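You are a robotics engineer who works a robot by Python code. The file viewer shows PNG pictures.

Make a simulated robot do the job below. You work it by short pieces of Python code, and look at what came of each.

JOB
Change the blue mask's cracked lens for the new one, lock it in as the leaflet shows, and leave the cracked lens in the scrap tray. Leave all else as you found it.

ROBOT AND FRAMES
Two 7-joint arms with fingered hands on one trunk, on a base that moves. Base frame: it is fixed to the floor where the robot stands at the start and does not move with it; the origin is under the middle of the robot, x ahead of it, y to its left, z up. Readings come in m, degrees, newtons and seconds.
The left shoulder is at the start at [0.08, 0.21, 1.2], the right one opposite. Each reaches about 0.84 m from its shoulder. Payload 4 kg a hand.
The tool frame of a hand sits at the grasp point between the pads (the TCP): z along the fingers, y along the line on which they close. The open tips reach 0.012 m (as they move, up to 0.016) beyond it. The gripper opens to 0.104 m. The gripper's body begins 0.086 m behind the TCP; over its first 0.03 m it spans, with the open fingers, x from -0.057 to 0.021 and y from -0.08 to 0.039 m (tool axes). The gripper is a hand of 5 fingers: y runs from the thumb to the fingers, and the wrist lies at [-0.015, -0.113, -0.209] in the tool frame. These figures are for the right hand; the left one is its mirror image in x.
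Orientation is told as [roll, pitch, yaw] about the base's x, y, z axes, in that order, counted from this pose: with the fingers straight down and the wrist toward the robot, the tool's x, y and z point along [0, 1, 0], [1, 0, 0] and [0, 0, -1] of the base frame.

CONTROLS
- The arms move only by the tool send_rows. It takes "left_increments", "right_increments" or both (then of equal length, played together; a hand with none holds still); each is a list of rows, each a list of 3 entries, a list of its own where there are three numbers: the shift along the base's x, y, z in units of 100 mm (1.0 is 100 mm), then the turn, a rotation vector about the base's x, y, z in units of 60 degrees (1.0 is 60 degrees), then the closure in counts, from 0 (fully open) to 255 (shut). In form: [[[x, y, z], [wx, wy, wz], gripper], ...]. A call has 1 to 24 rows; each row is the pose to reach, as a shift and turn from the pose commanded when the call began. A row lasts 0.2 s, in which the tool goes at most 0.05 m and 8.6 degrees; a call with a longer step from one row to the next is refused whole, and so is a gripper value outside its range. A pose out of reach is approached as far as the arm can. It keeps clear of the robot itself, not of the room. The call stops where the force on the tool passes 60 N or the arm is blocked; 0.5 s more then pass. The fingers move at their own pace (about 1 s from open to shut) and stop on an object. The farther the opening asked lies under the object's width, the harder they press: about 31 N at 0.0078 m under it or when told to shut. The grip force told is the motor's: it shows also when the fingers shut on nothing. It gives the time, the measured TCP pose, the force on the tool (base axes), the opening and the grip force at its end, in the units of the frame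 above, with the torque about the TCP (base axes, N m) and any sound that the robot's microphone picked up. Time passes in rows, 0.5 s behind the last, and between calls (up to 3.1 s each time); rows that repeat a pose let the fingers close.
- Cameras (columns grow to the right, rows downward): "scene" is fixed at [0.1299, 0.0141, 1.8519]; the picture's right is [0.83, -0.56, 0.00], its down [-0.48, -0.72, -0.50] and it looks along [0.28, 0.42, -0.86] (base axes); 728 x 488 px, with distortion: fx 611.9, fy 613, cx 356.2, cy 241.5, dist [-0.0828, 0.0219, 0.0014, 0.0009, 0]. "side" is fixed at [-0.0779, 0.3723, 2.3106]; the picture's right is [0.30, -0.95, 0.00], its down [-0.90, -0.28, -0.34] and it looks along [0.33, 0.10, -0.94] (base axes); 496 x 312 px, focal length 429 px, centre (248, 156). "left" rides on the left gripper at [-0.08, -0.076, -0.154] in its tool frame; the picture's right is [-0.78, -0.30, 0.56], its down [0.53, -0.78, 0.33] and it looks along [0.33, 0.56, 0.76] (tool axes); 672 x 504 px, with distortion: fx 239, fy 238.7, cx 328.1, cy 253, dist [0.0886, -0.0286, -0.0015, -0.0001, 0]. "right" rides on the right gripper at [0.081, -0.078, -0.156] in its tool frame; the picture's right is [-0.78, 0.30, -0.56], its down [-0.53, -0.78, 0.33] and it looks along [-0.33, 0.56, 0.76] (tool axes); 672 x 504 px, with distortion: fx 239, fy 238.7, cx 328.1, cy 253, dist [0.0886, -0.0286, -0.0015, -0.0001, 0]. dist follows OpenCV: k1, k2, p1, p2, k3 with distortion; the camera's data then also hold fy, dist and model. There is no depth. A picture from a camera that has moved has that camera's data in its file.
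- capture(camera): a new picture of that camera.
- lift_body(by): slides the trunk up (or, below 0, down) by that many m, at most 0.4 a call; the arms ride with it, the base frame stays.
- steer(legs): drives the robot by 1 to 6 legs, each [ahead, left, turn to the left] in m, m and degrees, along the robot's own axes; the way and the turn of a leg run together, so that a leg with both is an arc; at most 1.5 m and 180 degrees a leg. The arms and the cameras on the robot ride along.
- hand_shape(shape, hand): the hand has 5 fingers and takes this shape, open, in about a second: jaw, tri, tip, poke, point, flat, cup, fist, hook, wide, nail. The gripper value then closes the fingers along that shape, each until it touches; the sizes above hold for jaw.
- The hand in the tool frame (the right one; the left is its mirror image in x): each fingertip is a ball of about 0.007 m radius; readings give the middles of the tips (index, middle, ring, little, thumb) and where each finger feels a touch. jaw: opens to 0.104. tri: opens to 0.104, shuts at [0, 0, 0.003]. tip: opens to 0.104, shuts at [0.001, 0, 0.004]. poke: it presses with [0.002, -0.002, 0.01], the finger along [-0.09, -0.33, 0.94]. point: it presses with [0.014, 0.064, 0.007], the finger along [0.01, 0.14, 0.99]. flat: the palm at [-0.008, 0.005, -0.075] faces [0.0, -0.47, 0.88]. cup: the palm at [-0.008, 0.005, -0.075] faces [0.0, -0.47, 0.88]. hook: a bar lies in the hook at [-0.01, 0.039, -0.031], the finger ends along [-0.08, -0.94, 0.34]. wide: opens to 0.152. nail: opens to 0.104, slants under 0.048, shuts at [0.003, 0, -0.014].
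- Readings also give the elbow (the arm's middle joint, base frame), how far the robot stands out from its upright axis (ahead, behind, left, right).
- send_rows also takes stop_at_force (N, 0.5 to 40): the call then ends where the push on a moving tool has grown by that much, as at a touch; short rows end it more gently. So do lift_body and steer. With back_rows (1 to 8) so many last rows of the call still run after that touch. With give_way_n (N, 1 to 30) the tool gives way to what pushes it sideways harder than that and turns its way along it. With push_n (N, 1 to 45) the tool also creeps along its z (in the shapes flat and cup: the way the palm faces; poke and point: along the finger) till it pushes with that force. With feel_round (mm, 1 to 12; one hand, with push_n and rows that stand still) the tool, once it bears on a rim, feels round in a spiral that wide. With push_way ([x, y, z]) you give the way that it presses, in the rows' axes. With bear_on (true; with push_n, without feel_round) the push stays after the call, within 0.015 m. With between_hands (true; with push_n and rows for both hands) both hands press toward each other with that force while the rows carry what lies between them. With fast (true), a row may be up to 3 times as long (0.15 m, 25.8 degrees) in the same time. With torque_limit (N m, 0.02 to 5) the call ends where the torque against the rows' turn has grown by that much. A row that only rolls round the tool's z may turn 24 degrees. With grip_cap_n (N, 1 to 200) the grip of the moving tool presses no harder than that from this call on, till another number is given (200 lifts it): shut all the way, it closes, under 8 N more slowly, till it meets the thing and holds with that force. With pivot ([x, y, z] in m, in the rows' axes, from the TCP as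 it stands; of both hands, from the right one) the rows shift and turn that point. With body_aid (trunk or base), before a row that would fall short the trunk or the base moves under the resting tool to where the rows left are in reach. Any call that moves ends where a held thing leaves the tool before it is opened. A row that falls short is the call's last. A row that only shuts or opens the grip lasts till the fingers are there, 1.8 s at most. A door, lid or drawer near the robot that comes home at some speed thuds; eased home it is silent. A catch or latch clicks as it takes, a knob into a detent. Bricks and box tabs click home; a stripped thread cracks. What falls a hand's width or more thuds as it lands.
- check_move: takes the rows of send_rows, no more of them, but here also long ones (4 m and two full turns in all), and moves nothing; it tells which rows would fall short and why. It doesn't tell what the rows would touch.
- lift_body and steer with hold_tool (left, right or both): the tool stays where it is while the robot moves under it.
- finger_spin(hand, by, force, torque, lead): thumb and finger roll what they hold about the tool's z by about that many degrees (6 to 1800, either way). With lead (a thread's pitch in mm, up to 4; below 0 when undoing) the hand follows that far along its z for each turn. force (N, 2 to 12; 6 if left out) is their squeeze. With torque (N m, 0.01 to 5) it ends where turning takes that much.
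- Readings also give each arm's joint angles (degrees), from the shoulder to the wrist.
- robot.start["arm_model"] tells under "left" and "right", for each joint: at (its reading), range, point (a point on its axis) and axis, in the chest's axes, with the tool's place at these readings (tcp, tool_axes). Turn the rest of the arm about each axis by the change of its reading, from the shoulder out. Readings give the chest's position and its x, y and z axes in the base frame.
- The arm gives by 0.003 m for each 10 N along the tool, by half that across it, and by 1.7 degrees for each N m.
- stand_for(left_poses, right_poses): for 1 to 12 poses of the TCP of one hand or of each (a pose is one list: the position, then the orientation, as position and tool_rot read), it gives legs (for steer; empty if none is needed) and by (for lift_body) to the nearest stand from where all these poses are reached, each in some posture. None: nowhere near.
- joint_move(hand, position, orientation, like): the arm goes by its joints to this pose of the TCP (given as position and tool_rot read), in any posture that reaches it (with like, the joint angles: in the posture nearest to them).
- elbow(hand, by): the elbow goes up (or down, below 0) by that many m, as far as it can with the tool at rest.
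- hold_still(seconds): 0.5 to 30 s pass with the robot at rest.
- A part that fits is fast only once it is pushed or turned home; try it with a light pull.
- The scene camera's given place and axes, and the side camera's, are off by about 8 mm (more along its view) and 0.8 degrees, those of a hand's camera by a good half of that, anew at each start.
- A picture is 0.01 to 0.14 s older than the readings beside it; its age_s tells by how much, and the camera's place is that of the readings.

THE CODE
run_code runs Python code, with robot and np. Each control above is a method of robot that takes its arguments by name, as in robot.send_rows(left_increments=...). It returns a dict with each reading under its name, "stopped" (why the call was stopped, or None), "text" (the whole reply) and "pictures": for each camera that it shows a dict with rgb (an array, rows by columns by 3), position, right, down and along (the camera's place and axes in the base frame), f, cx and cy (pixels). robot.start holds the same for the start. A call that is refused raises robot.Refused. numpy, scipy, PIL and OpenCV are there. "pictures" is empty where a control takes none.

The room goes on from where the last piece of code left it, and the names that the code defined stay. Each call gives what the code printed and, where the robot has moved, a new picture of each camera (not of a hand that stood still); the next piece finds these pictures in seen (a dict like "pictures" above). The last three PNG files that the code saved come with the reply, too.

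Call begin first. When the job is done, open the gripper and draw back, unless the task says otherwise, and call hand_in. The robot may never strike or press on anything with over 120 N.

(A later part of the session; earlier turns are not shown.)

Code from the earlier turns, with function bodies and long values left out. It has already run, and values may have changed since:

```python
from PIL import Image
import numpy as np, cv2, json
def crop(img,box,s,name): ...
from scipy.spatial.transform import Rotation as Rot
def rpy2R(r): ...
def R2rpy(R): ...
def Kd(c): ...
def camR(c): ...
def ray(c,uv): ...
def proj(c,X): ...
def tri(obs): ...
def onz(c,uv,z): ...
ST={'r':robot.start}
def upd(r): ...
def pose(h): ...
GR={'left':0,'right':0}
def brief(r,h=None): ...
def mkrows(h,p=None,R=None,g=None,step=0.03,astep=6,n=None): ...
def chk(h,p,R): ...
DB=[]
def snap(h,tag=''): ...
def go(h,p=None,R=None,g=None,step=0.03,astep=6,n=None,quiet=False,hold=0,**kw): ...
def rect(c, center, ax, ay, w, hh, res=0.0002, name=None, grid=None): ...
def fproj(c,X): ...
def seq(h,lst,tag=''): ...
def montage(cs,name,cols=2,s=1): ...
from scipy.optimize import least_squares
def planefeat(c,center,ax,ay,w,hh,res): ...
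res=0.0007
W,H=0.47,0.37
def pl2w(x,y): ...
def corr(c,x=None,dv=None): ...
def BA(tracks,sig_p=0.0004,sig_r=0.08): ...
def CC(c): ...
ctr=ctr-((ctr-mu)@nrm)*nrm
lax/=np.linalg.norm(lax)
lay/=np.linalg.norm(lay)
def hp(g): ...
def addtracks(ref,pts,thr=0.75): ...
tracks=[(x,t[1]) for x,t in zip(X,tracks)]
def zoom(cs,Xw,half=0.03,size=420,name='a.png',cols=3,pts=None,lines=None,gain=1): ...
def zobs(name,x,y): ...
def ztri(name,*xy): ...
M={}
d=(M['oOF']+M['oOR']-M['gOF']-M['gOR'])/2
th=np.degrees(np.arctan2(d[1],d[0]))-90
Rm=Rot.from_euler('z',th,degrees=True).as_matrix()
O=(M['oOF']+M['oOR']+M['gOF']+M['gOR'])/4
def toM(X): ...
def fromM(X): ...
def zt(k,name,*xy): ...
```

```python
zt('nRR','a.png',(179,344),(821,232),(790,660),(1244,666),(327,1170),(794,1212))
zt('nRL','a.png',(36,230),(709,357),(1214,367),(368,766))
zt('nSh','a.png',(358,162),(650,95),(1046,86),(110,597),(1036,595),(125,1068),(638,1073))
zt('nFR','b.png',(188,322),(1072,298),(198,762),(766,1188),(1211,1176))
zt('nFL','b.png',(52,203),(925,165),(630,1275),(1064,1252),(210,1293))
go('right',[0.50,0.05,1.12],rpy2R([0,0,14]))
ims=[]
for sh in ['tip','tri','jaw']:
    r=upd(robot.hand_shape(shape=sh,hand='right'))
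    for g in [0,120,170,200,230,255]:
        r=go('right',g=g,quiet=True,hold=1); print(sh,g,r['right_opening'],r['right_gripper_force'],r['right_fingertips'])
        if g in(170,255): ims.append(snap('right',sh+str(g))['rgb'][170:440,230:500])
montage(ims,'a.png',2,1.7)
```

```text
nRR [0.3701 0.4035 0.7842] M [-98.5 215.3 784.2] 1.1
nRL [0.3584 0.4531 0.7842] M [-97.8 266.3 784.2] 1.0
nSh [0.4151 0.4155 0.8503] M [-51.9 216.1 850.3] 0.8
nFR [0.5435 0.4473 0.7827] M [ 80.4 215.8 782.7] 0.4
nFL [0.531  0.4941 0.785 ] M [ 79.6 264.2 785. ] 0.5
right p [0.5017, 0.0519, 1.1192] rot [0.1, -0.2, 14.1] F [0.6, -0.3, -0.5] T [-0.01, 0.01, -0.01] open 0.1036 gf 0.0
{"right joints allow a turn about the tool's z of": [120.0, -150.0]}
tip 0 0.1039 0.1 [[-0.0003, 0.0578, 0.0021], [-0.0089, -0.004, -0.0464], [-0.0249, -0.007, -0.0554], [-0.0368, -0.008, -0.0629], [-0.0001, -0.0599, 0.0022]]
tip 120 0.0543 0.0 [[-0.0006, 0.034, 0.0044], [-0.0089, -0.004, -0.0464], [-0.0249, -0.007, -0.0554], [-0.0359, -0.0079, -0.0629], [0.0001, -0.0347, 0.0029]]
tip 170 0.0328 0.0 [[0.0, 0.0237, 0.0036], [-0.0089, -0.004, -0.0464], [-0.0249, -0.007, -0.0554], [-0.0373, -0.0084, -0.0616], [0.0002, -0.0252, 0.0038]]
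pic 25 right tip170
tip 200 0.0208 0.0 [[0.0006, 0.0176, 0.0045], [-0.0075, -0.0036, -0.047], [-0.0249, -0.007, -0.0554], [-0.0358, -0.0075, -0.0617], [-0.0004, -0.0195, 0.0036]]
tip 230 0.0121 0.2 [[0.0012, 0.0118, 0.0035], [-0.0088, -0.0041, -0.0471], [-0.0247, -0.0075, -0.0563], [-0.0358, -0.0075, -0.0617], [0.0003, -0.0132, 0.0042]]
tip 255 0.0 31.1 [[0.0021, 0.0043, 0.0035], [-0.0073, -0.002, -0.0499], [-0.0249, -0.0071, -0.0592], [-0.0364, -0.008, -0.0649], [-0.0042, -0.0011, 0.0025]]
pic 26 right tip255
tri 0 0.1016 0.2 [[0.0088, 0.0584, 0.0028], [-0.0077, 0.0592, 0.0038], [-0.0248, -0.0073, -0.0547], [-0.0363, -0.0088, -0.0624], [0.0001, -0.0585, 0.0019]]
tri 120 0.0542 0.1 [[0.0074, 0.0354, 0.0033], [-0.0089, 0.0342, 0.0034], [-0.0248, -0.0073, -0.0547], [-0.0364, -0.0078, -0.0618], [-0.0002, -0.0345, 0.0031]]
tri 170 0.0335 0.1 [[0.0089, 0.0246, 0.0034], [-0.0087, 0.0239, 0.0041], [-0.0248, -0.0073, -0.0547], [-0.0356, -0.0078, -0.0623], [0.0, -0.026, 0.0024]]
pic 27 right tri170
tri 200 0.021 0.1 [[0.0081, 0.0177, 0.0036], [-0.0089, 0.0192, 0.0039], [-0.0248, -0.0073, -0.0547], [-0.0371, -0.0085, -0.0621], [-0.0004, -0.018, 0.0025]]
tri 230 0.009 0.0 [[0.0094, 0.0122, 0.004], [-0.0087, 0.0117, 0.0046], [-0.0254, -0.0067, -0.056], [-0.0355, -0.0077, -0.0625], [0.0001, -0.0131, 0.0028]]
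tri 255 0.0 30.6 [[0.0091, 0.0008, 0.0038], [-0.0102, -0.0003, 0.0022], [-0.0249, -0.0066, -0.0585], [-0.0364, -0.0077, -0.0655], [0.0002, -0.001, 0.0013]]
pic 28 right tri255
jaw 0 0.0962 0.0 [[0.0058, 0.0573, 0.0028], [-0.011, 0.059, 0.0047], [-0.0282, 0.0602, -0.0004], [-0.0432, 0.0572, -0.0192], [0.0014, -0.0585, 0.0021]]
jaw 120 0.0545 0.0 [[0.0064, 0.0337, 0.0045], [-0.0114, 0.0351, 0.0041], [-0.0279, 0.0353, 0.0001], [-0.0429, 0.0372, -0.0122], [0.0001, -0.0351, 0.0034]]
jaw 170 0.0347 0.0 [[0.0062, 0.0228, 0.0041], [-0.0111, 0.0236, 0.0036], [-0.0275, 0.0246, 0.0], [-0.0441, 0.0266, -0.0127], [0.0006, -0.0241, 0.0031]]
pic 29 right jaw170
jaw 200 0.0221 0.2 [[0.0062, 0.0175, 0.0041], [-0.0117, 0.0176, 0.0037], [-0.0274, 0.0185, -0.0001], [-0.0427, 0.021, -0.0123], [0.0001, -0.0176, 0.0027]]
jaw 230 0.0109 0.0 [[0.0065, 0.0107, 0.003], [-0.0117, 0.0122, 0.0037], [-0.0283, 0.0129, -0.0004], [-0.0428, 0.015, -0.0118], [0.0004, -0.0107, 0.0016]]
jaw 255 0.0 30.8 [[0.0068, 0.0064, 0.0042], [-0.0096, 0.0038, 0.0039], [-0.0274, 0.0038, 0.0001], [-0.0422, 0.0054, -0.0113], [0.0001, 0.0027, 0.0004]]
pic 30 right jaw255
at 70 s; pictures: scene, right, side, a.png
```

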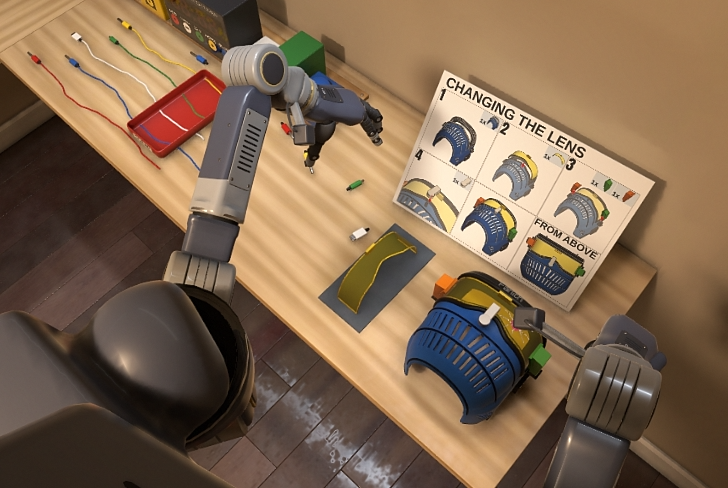

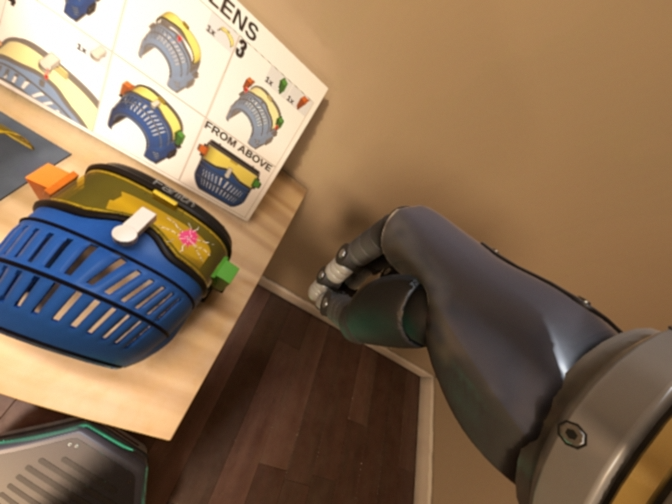

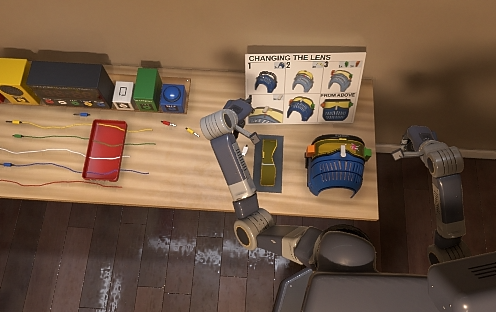

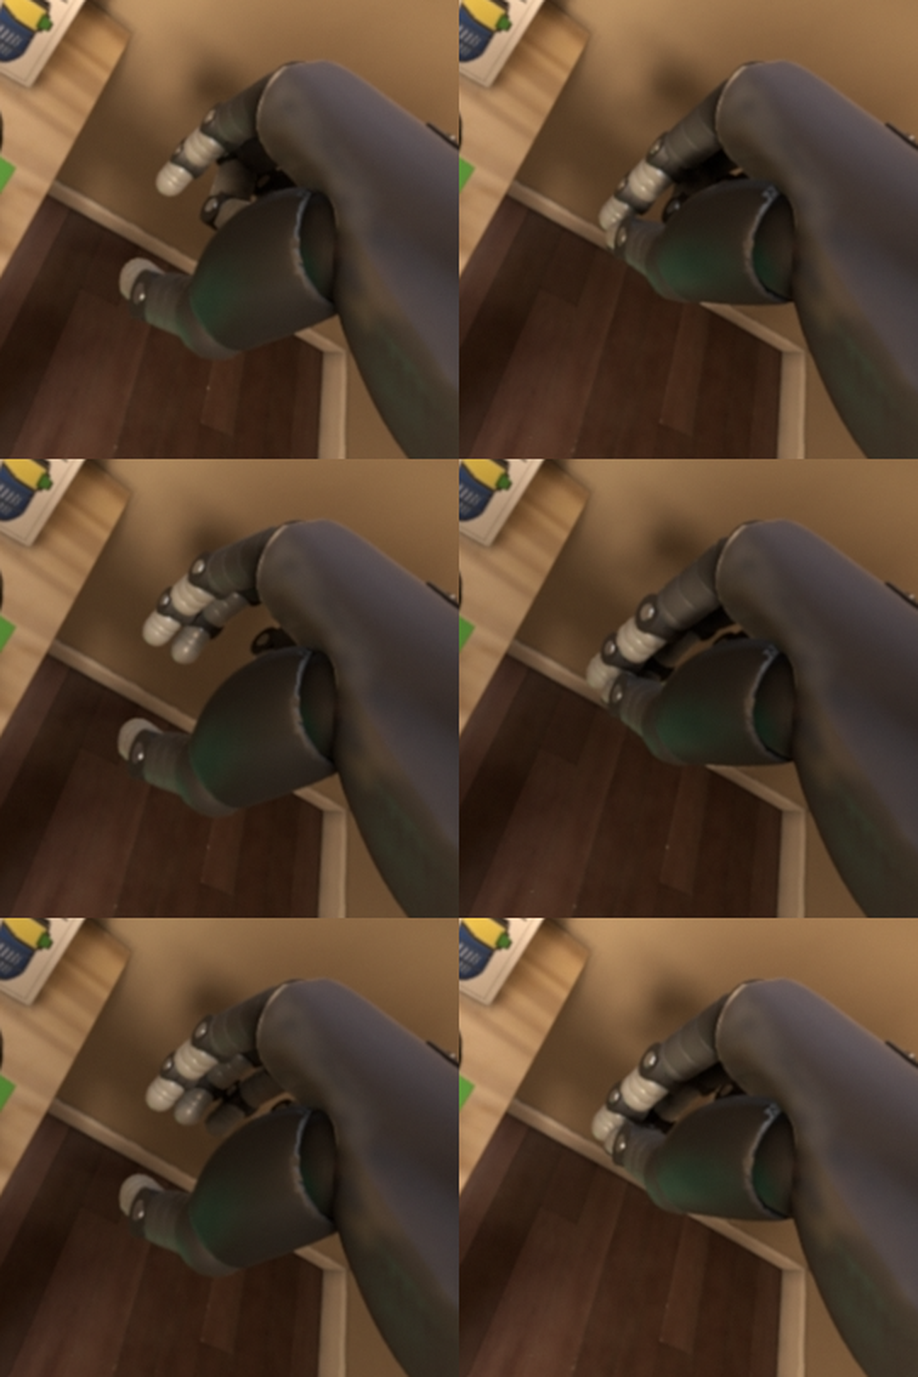

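```python
def RM(roll=0,pitch=0,yaw=0): return Rm@rpy2R([roll,pitch,yaw])
def mm(*a): return fromM(np.array(a,float).ravel()/1000)
def pM(h): return (toM(pose(h)[0])*1000).round(1)
def rM(h): return R2rpy(Rm.T@pose(h)[1]).round(1)
def FM(r,h): return (np.array(r[h+'_force'])@Rm).round(1)
def rep(r,h):
    print(h,'M',pM(h),'rot',rM(h),'F',FM(r,h),'T',(np.array(r[h+'_torque'])@Rm).round(2),'open',r[h+'_opening'],'gf',r[h+'_gripper_force'])
    ex={k:v for k,v in r.items() if k not in robot.start and 'allow a turn' not in k}
    if r.get('stopped'): print('  STOPPED',r['stopped'])
    if ex: print('  ',ex)
go('right',g=0,quiet=True,hold=2)
go('left',[0.42,0.48,1.12],rpy2R([0,0,0]),quiet=True)
r=upd(robot.steer(legs=[[0,0,14],[0,0.146,0]]));print(r['text'])
print(toM([*r['robot x, y, heading'][:2],0]))
```

```text
clock: 79.6
left_position: [0.2527, 0.7138, 1.1215]
left_tool_rot: [-0.2, 0.2, 14.3]
left_force: [0.3, -0.3, -0.1]
left_torque: [0.01, 0.01, 0.02]
left_opening: 0.1035
left_gripper_force: 0.0
left_shape: jaw
left_fingertips: [[-0.0058, 0.0582, 0.0031], [0.0109, 0.0588, 0.0039], [0.0278, 0.0599, 0.0001], [0.0424, 0.0567, -0.0186], [-0.0002, -0.0591, 0.0017]]
left_joint angles: [75.4, 39.4, -32.1, 97.7, 45.0, -96.6, -24.6]
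left_elbow: [-0.0205, 0.545, 1.1266]
right_position: [0.4378, 0.3193, 1.1191]
right_tool_rot: [0.0, 0.0, 28.4]
right_force: [-0.1, -0.9, 0.5]
right_torque: [0.0, 0.02, 0.05]
right_opening: 0.0969
right_gripper_force: 0.0
right_shape: jaw
right_fingertips: [[0.0058, 0.058, 0.0037], [-0.0104, 0.0588, 0.0044], [-0.0269, 0.0607, -0.0006], [-0.0428, 0.0562, -0.019], [0.0005, -0.0589, 0.0019]]
right_joint angles: [-32.8, 37.3, -3.0, 93.1, -11.1, -95.1, 17.2]
right_elbow: [0.2068, 0.0771, 1.1205]
trunk travel left (down, up): [-0.745, 0.095]
robot x, y, heading: [-0.0371, 0.1446, 14.3]
stands out: [0.58, 0.27, 0.545, 0.296]
chest position: [-0.0335, 0.1452, 1.3693]
chest axes: [[0.969, 0.2471, -0.0021], [-0.2471, 0.969, -0.0024], [0.0014, 0.0028, 1.0]]
[-0.55631868  0.06296267  0.        ]
at 80 s; pictures: scene, right, left, side
```

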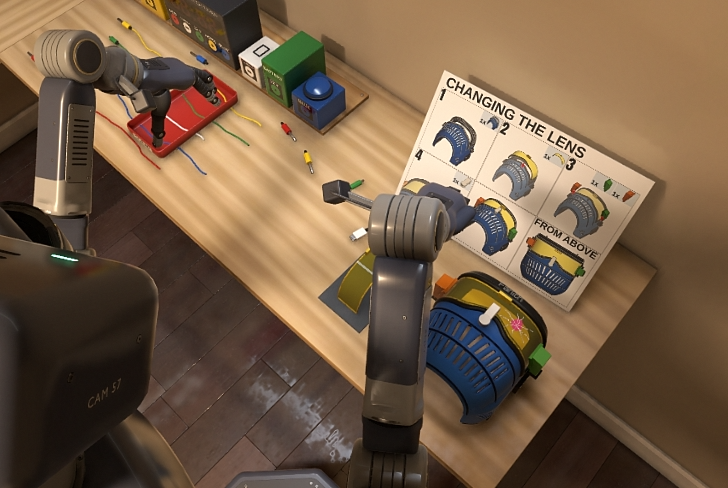

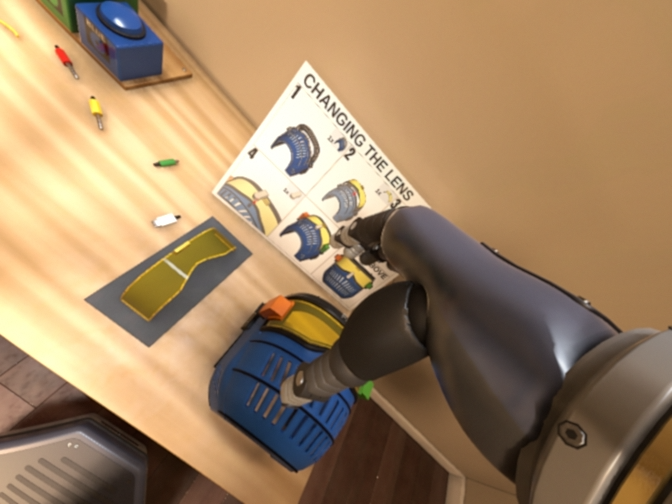

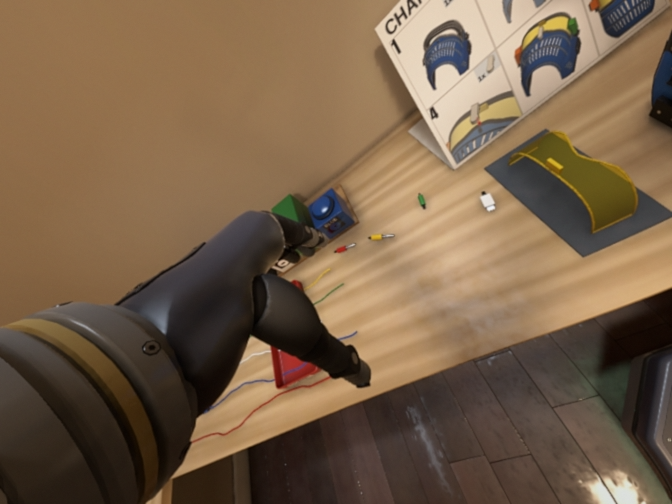

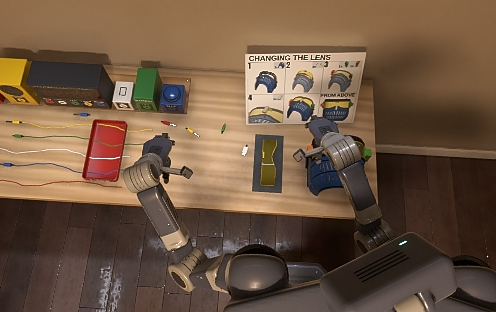

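```python
XL=np.array([t[0] for t in tracks]);mu=XL.mean(0);nrm=np.linalg.svd(XL-mu)[2][2]
ctr=ctr-((ctr-mu)@nrm)*nrm;lax-=(lax@nrm)*nrm;lax/=np.linalg.norm(lax);lay-=(lay@nrm)*nrm+(lay@lax)*lax;lay/=np.linalg.norm(lay)
REF=[]
for ref in (3,2):
    g0,m0=planefeat(CC(ref),ctr,lax,lay,W,H,res)
    pts=cv2.goodFeaturesToTrack(cv2.GaussianBlur(g0,(0,0),2),50,0.03,28,mask=cv2.erode(m0.astype(np.uint8),np.ones((45,45))),blockSize=15)[:,0]
    g0=hp(g0)
    for x,y in pts.astype(int):
        if min(x,y)>40 and x<g0.shape[1]-41 and y<g0.shape[0]-41: REF.append((x,y,g0[y-18:y+19,x-18:x+19]))
def refine(c,verbose=True):
    if isinstance(c,int): c=DB[c]
    c0=corr(c);g,m=planefeat(c0,ctr,lax,lay,W,H,res);g=hp(g);hs=18;sr=14;Xs=[];us=[]
    for x,y,T in REF:
        if not m[y-24:y+25,x-24:x+25].all(): continue
        cc=cv2.matchTemplate(g[y-hs-sr:y+hs+sr+1,x-hs-sr:x+hs+sr+1],T,cv2.TM_CCOEFF_NORMED)
        _,mx,_,(a,b)=cv2.minMaxLoc(cc)
        if mx<0.75 or a in(0,2*sr) or b in (0,2*sr): continue
        da=0.5*(cc[b,a-1]-cc[b,a+1])/(cc[b,a-1]-2*cc[b,a]+cc[b,a+1]);db=0.5*(cc[b-1,a]-cc[b+1,a])/(cc[b-1,a]-2*cc[b,a]+cc[b+1,a])
        Xs.append(pl2w(x,y));us.append(fproj(c0,pl2w(x+a+da-sr,y+b+db-sr))[0])
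    if len(Xs)<8:
        if verbose: print('refine: few',len(Xs))
        return None
    Xs=np.array(Xs);us=np.array(us);s=np.array([0.001]*3+[0.002]*3)
    f=lambda z:np.r_[((fproj(corr(c,dv=z*s),Xs)-us)/0.25).ravel(),z]
    o=least_squares(f,np.zeros(6),loss='soft_l1');c['dv']=o.x*s
    if verbose: print('refine n',len(Xs),'px before',np.abs(f(np.zeros(6))[:-6]).mean()*0.25,'shift M mm',((camR(c).T@c['dv'][:3])@Rm*1000).round(1),'deg',np.degrees((camR(c).T@c['dv'][3:])@Rm).round(2))
    return c['dv']
def look(h,tag='',v=True):
    c=snap(h,tag);refine(c,v);return len(DB)-1
look('right');look('left')
def gm(h,p=None,rot=None,g=None,show=True,**kw):
    r=go(h,None if p is None else mm(p),None if rot is None else RM(*rot),g,quiet=True,**kw)
    if show: rep(r,h)
    return r
gm('right',[-20,-140,1100],[0,0,0]);
gm('left',[-120,720,1020],[0,-10,50]);i=look('left')
zoom([i],[0.32,1.05,0.80],0.16,size=900,cols=1)
```

```text
pic 31 right 
refine n 54 px before 1.0491495157659 shift M mm [1.1 0.2 1.3] deg [-0.02  0.12 -0.01]
pic 32 left 
refine n 27 px before 0.6407168264747882 shift M mm [-0.4 -1.1 -0. ] deg [-0.01 -0.01  0.03]
right M [ -21.2 -139.9 1098.9] rot [0.2 0.  0.1] F [ 0.2 -1.6  0.4] T [ 0.02  0.04 -0.03] open 0.0969 gf 0.0
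left M [-119.1  719.8 1018.6] rot [  0.  -10.1  50. ] F [ 0.  -0.3  0.8] T [ 0.03 -0.02 -0.01] open 0.1035 gf 0.1
pic 33 left 
refine: few 0
at 87 s; pictures: scene, right, left, side, a.png
```

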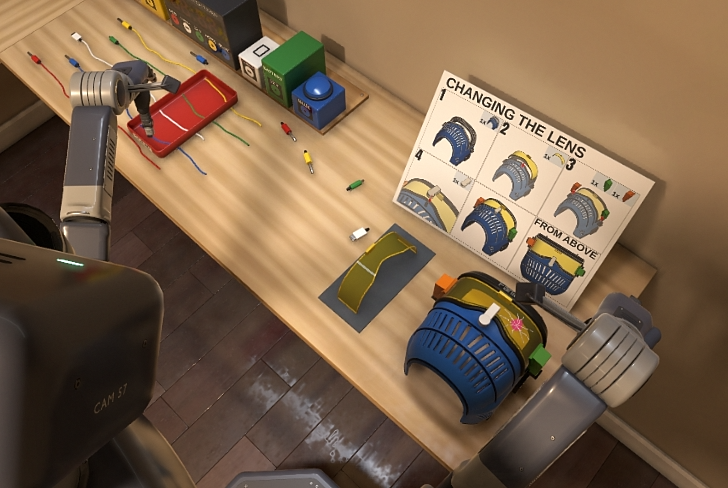

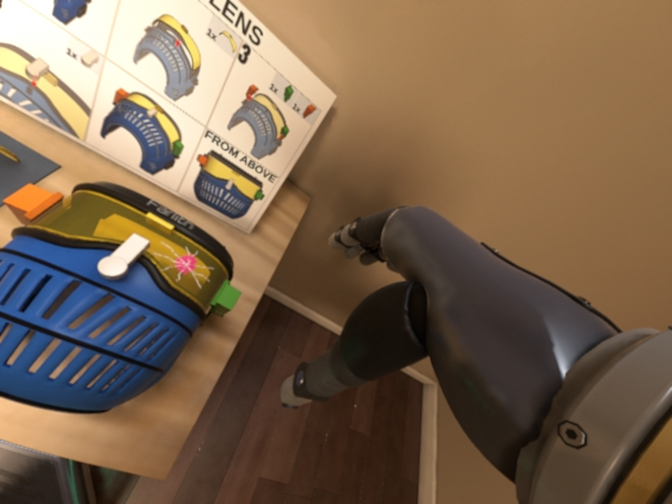

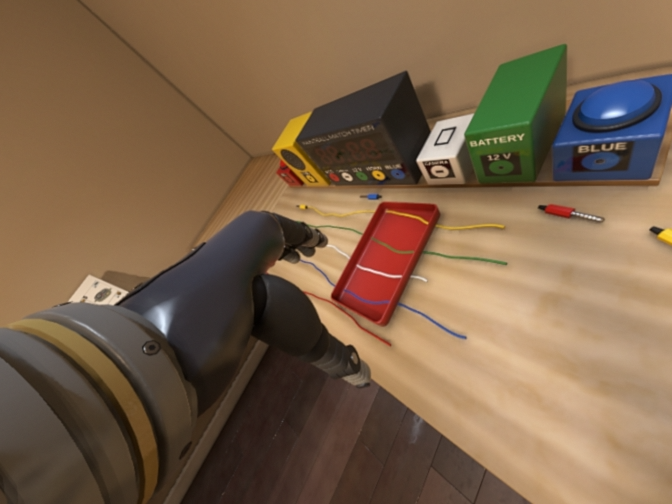

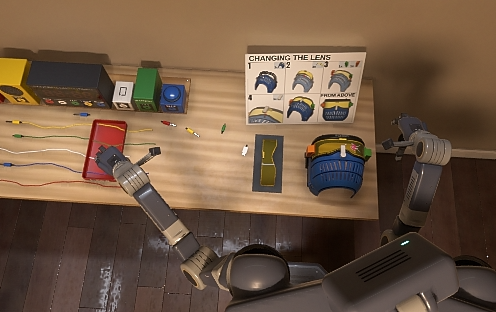

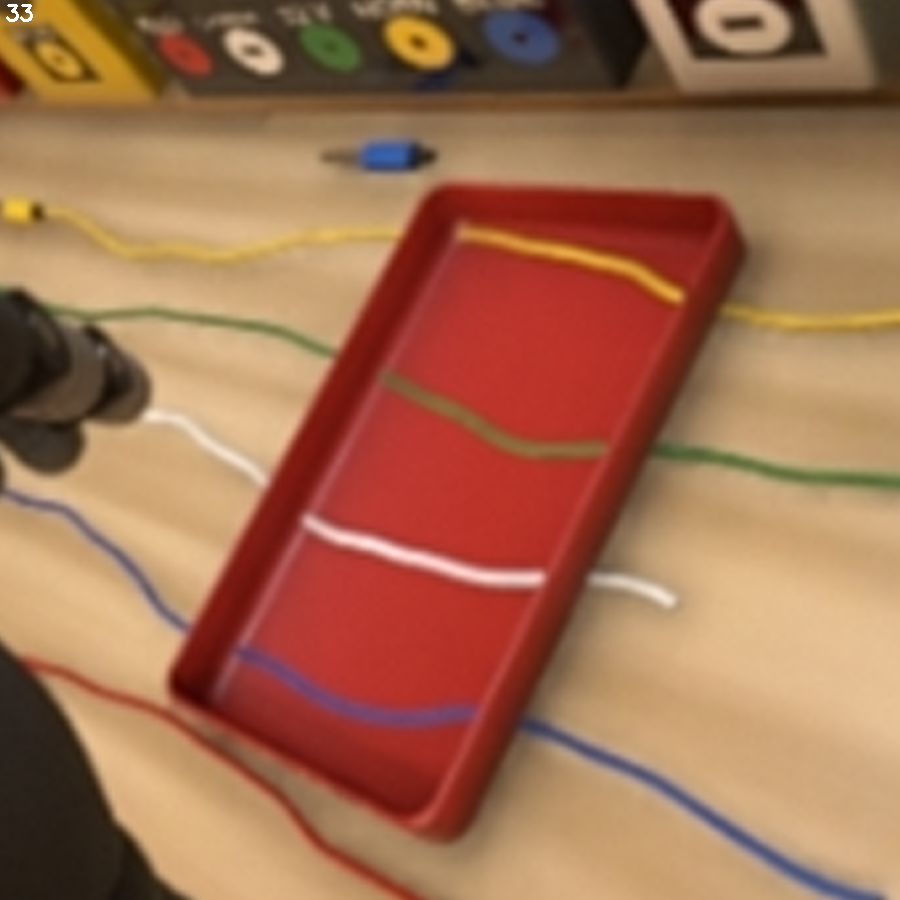

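```python
def shape(h,s):
    r=upd(robot.hand_shape(shape=s,hand=h));GR[h]=0;return r
shape('right','poke');print(ST['r']['right_fingertips'])
shape('left','tri')
gm('left',[-60,250,1090],[0,0,-40],g=170);print(ST['r']['left_joint angles'])
gm('left',[-16.5,0,1050],[0,0,-90]);print(ST['r']['left_joint angles'])
def pokep(h,c,rot):
    off=np.array([0.002 if h=='right' else -0.002,-0.002,0.01])
    return np.array(c,float)-rpy2R(rot)@off*1000
rotP=[0,-45,60]
gm('right',pokep('right',[-58,-110,1030],rotP),rotP);print(ST['r']['right_joint angles'])
gm('right',pokep('right',[-58,-50,990],rotP),rotP);print(ST['r']['right_joint angles'])
i=look('left');j=look('right')
zoom([i,j],mm(-30,-10,985),0.08,size=700,cols=2)
```

```text
[[0.0022, 0.0046, 0.0044], [-0.0088, -0.0033, -0.0448], [-0.025, -0.0072, -0.0488], [-0.0378, -0.0081, -0.0555], [0.0101, -0.0004, -0.0396]]
left M [ -60.3  250.2 1091.1] rot [  0.   -0.2 -39.9] F [ 0.7 -0.3 -1.3] T [0.02 0.   0.  ] open 0.0363 gf 0.1
[46.0, 36.5, -47.5, 101.5, 47.1, -89.2, -21.3]
left M [ -17.5   -1.5 1051. ] rot [  0.    0.  -89.7] F [-0.8  1.   0. ] T [-0.04 -0.02 -0.01] open 0.0363 gf 0.1
[2.5, 57.2, -48.6, 56.9, 69.3, -77.0, -53.9]
right M [ -58.8 -115.4 1037.3] rot [  0.  -45.1  59.7] F [ 0.7  0.  -0.4] T [-0.01 -0.03  0.  ] open 0.0 gf 0.1
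[11.1, 15.3, 23.1, 78.1, 76.3, -93.4, -88.3]
right M [ -60.4  -54.4 1003. ] rot [  0.3 -45.   60.1] F [ 0.7 -0.8  0.1] T [-0.03  0.01 -0.01] open 0.0 gf 0.1
[3.5, 10.1, 19.8, 76.8, 79.1, -82.4, -92.7]
pic 34 left 
refine n 18 px before 0.7124093121594015 shift M mm [ 1.2 -0.4  0.3] deg [0.03 0.09 0.02]
pic 35 right 
refine: few 3
at 103 s; pictures: scene, right, left, side, a.png
```

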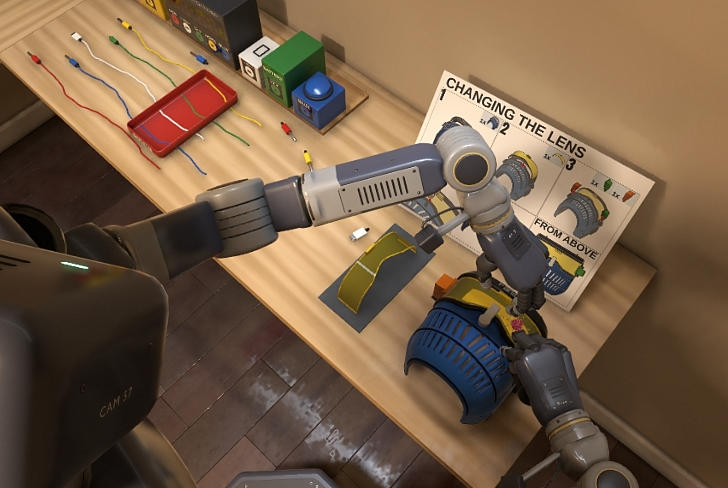

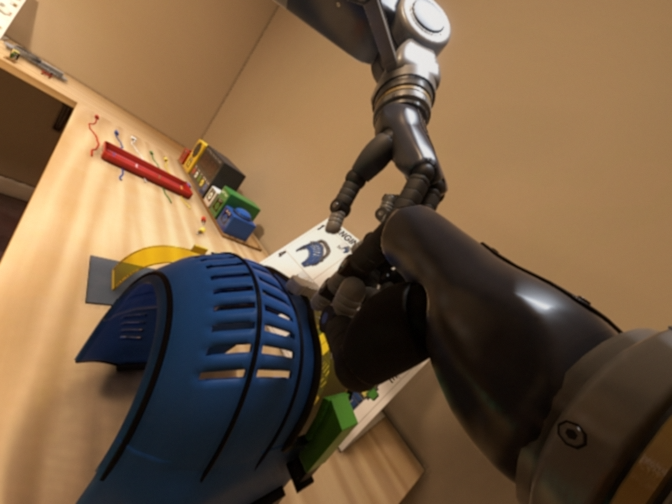

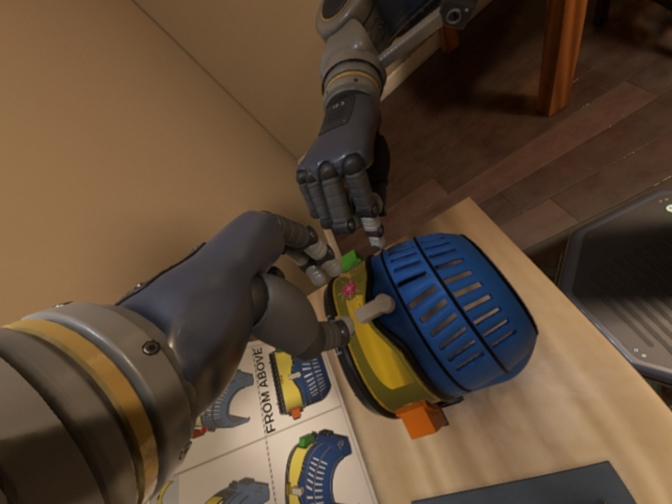

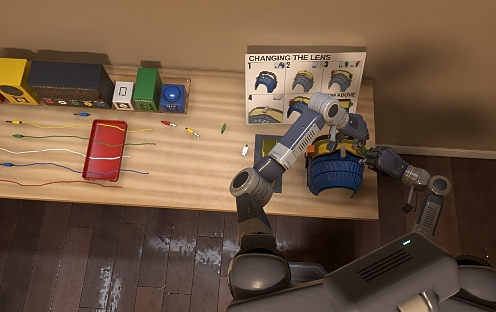

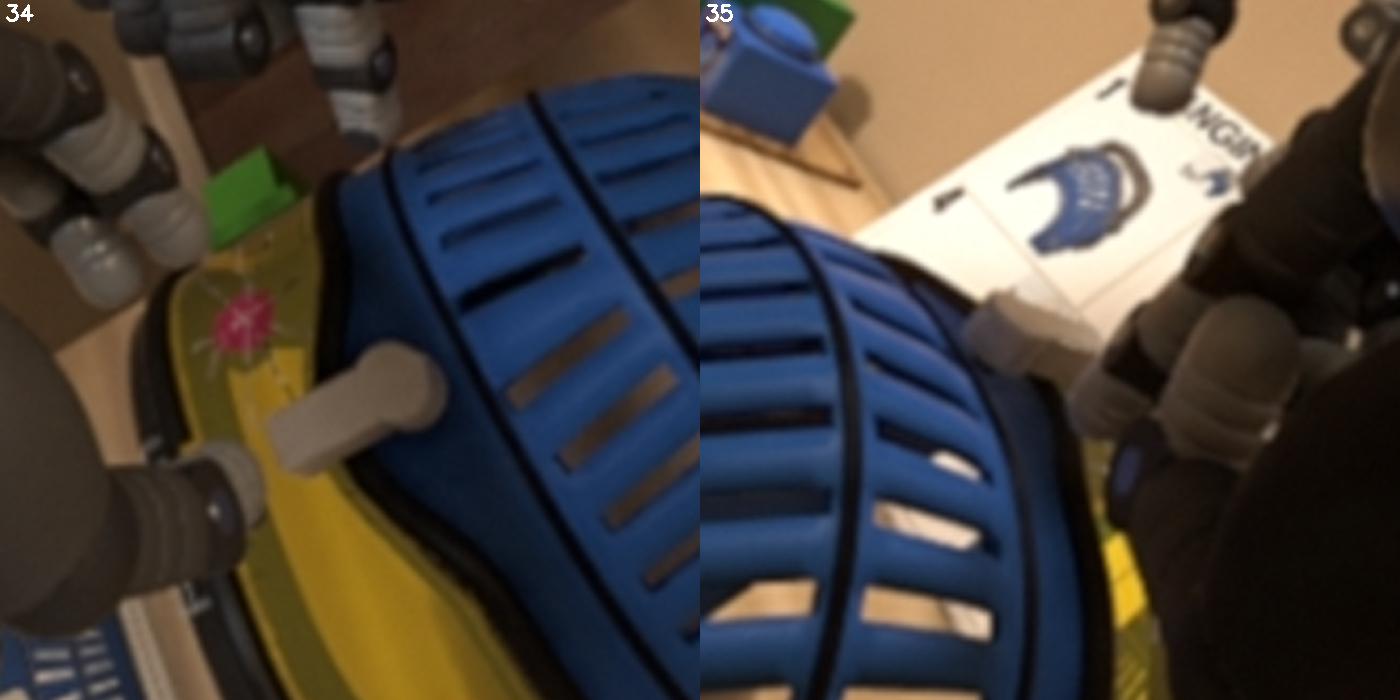

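```python
def fine(h,p,rot,tol=0.5,n=3,show=True,**kw):
    for k in range(n):
        r=gm(h,p,rot,show=False,hold=1,**kw)
        if r.get('stopped'): break
        ea=np.degrees(Rot.from_matrix(RM(*rot)@pose(h)[1].T).magnitude())
        if np.abs(pM(h)-np.array(p)).max()<tol and ea<0.4: break
    if show: rep(r,h)
    return r
def rel(h,d=(0,0,0),w=(0,0,0),n=1,g=None,hold=0,show=True,**kw):
    d=Rm@np.array(d,float)/100;w=Rm@np.array(w,float)/60
    if g is not None: GR[h]=g
    rows=[[(d*(i+1)/n).tolist(),(w*(i+1)/n).tolist(),GR[h]] for i in range(n)]
    rows+=[rows[-1]]*hold
    r=upd(robot.send_rows(**{h+'_increments':rows},**kw))
    if show: rep(r,h)
    return r
fine('right',pokep('right',[-50,-48,982],rotP),rotP)
r=rel('right',[0,0,-30],n=20,stop_at_force=3)
gm('left',g=190)
fine('left',[-16.5,0,1003],[0,0,-90])
i=look('left');j=look('right')
def tipsW(h):
    p,R=pose(h);return np.array(ST['r'][h+'_fingertips'])@R.T+p
print((toM(tipsW('left'))*1000).round(1))
zoom([i,j],mm(-25,-10,990),0.06,size=700,cols=2,pts=np.r_[tipsW('left')[[0,1,4]],[M['cL'],M['cR'],M['hub']]],gain=1.4)
```

```text
right M [-50.1 -54.6 990.2] rot [ -0.1 -44.9  59.9] F [-0.1  0.5 -0.1] T [ 0.02 -0.01 -0.03] open 0.0 gf 0.0
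right M [-49.3 -56.  972.8] rot [ -0.1 -44.9  59.9] F [-0.1 -0.6  0.4] T [-0.03  0.02  0.01] open 0.0 gf 0.1
  STOPPED stopped in row 14 (right hand): the force on the tool changed by as much as was asked; the commanded pose now lies on the row's line, as far along as the tool got
   {'right_touch': [[0.0039, -0.0008, 0.009], None, None, None, None], 'stopped in row 14 (right hand)': "the force on the tool changed by as much as was asked; the commanded pose now lies on the row's line, as far along as the tool got"}
left M [ -17.6   -1.3 1050.6] rot [ -0.1   0.1 -89.9] F [ 0.2 -1.2  0. ] T [ 0.01 -0.03  0.02] open 0.0255 gf 0.1
   {'left_mean force': [-0.23, -0.02, 0.13], 'right_mean force': [0.23, -0.2, 0.9], 'right_touch': [[0.0055, 0.0033, 0.0111], None, None, None, None]}
left M [-1.6100e+01 -3.0000e-01  1.0034e+03] rot [ -0.1   0.1 -89.9] F [0.2 0.1 0.7] T [ 0.01  0.01 -0.02] open 0.0255 gf 0.1
   {'right_touch': [[0.005, 0.0032, 0.0105], None, None, None, None]}
pic 36 left 
refine n 15 px before 0.11145473996284636 shift M mm [ 0.7 -0.1 -0.8] deg [ 0.03  0.01 -0.02]
pic 37 right 
refine: few 2
[[ -24.3  -20.   998.6]
 [  -7.3  -20.3  999.2]
 [   8.4    6.5 1058.6]
 [  19.8    7.5 1064.6]
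 [ -15.3   21.  1000.7]]
at 110 s; pictures: scene, right, left, side, a.png
```

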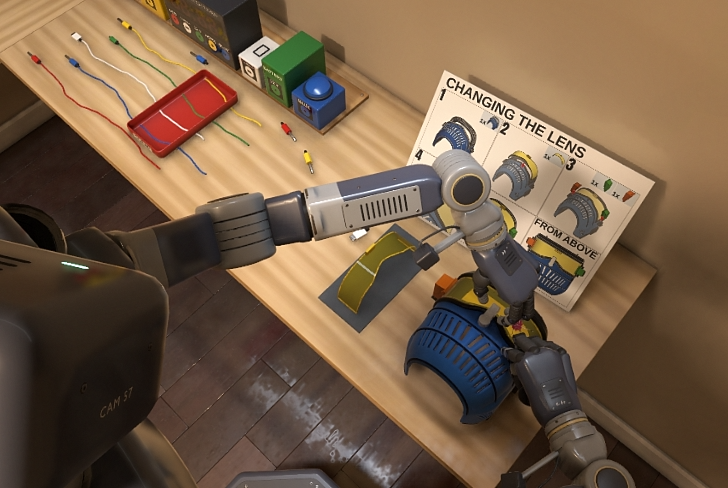

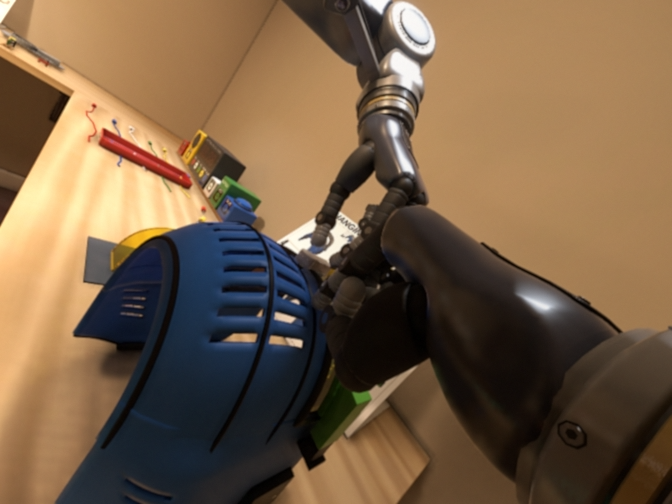

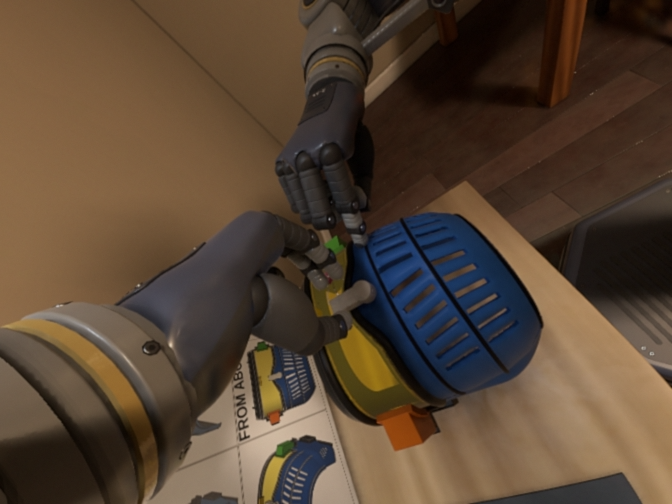

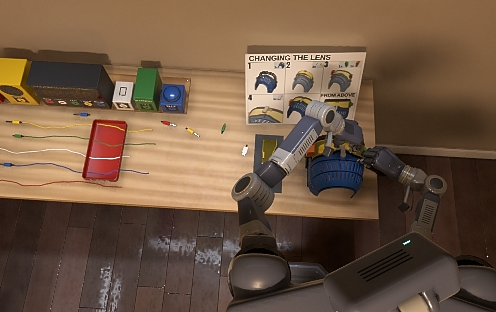

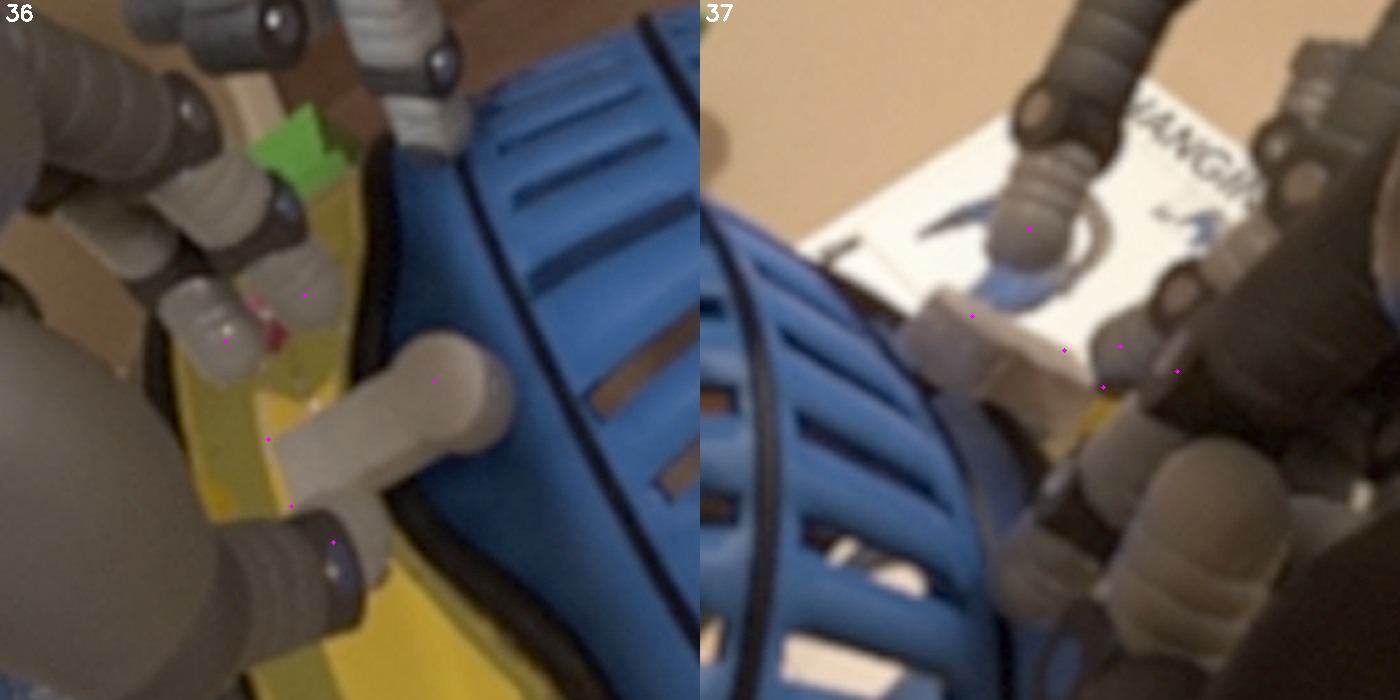

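```python
np.set_printoptions(suppress=True,linewidth=160)
r=rel('right',n=5,push_n=8,push_way=[0,0,-1],bear_on=True)
r=gm('left',[-16.5,0,985.5],[0,0,-90],step=0.003,stop_at_force=3)
r=rel('left',g=255,hold=3,grip_cap_n=20)
print((toM(tipsW('left'))*1000).round(1),r['left_fingertips'])
i=look('left');j=snap('right')
zoom([i,j],mm(-25,-10,990),0.06,size=600,cols=2,pts=np.r_[tipsW('left')[[0,1,4]],[M['cL'],M['cR'],M['hub']]],gain=1.4)
```

```text
right M [-49.4 -57.2 973.9] rot [ -0.3 -45.5  60.1] F [-0.  -1.4  7.3] T [ 0.08 -0.    0.05] open 0.0 gf 0.0
   {'left_mean force': [0.05, -0.27, 0.24], 'right_mean force': [-0.51, -2.02, 6.97], 'right_still pressing with': 8, 'right_touch': [[0.0055, 0.0049, 0.0106], None, None, None, None]}
left M [-16.9  -1.4 987.4] rot [  0.1   0.1 -89.9] F [-0.5 -0.1  1. ] T [-0.02  0.    0.  ] open 0.0255 gf 0.0
   {'left_touch': [[-0.009, 0.0225, 0.0115], None, None, None, None], 'right_still pressing with': 8, 'right_touch': [[0.007, -0.009, 0.0067], None, None, None, None]}
left M [-17.4   0.8 985.6] rot [  0.    0.2 -89.8] F [-0.3  2.9  0.8] T [ 0.03 -0.03  0.03] open 0.0064 gf 20.5
   {'left_mean force': [-0.05, 0.63, 0.99], 'left_touch': [[-0.0101, 0.0044, 0.0041], [0.0092, 0.0032, 0.0032], None, None, [-0.0005, -0.0096, 0.0031]], 'right_mean force': [-0.35, -6.33, 6.81], 'right_still pressing with': 8, 'right_touch': [[0.0049, 0.0039, 0.0092], None, None, None, None]}
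[[ -27.7   -7.4  982. ]
 [  -8.2   -8.7  982.6]
 [   7.4    6.5 1049.7]
 [  19.2    6.8 1054.6]
 [ -17.3   15.7  982.4]] [[-0.0103, 0.0082, 0.0036], [0.0092, 0.0095, 0.003], [0.0248, -0.0059, -0.0641], [0.0366, -0.0062, -0.069], [0.0001, -0.0149, 0.0033]]
pic 38 left 
refine n 13 px before 0.5086906642025031 shift M mm [ 0.8 -0.5 -0.4] deg [0.03 0.04 0.02]
pic 39 right
at 117 s; pictures: scene, right, left, side, a.png
```

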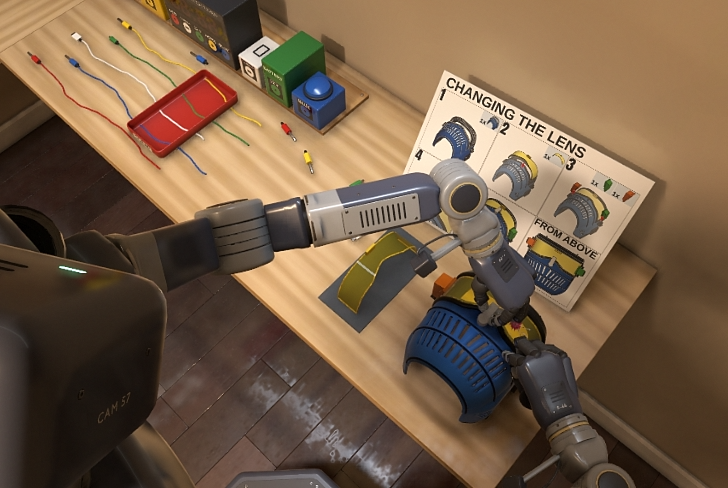

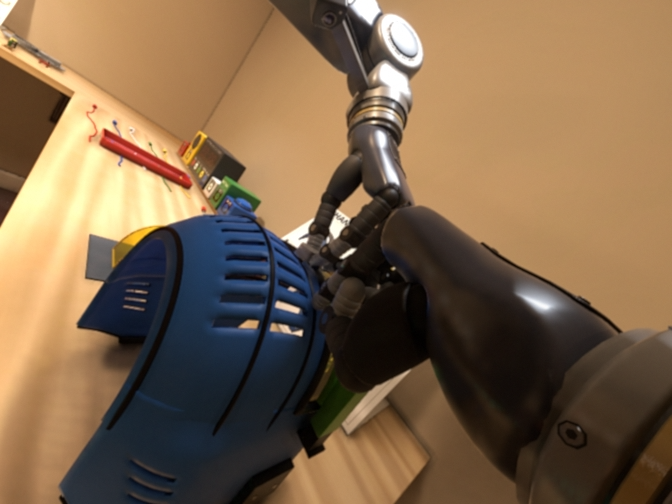

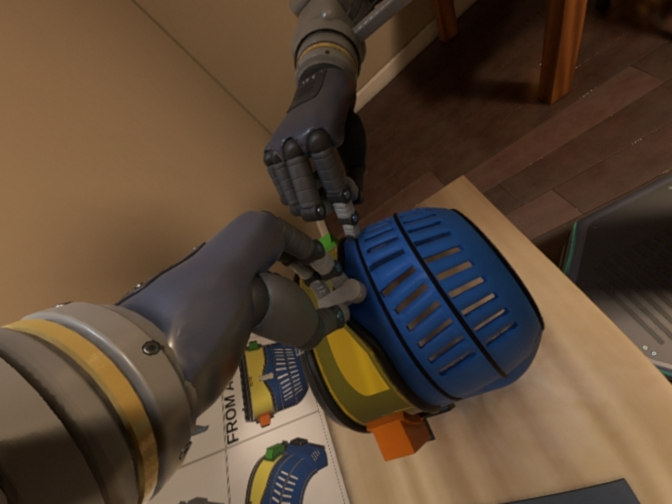

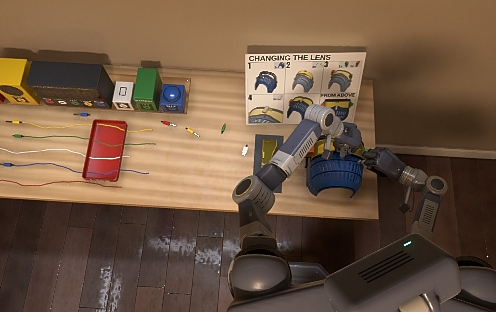

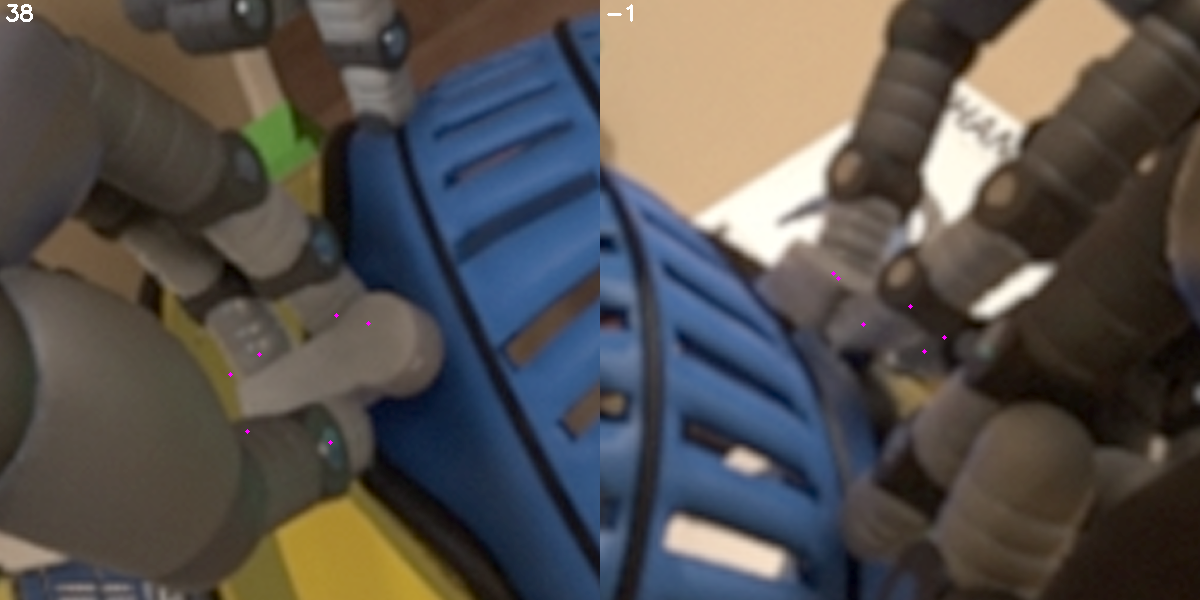

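```python
s1=snap('scene');s0=DB[21]
a=np.concatenate([s0['rgb'][255:440,390:570],s1['rgb'][255:440,390:570]],1)
b=np.stack([s0['rgb'][255:440,390:570,2],s1['rgb'][255:440,390:570,2],s1['rgb'][255:440,390:570,2]],2)
Image.fromarray(np.concatenate([a,b],1)).resize((1620,555),Image.LANCZOS).save('a.png')
pts=np.array([M[k] for k in M if k[0] in 'og' ])
zoom([38],mm(0,100,910),0.05,size=600,cols=1,pts=pts,name='b.png',gain=1.4)
montage([DB[37],DB[39]],'c.png')
r=upd(robot.hold_still(seconds=1));rep(r,'left');rep(r,'right')
```

```text
pic 40 scene 
left M [-17.3   0.8 985.6] rot [ -0.1   0.2 -89.8] F [-0.3  1.9  0.3] T [ 0.02 -0.01  0.02] open 0.0064 gf 20.1
   {'left_mean force': [-0.12, 2.23, 0.64], 'left_touch': [[-0.0108, 0.004, 0.0033], [0.0093, 0.004, 0.0034], None, None, [0.0002, -0.0101, 0.0028]], 'right_mean force': [0.29, -6.4, 6.84], 'right_still pressing with': 8, 'right_touch': [[0.004, 0.0076, 0.0101], None, None, None, None]}
right M [-50.6 -58.3 969.1] rot [ -0.4 -45.5  60.2] F [ 0.6 -5.5  7.8] T [ 0.08 -0.04  0.02] open 0.0 gf 0.0
   {'left_mean force': [-0.12, 2.23, 0.64], 'left_touch': [[-0.0108, 0.004, 0.0033], [0.0093, 0.004, 0.0034], None, None, [0.0002, -0.0101, 0.0028]], 'right_mean force': [0.29, -6.4, 6.84], 'right_still pressing with': 8, 'right_touch': [[0.004, 0.0076, 0.0101], None, None, None, None]}
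at 118 s; pictures: scene, side, a.png, b.png, c.png
```

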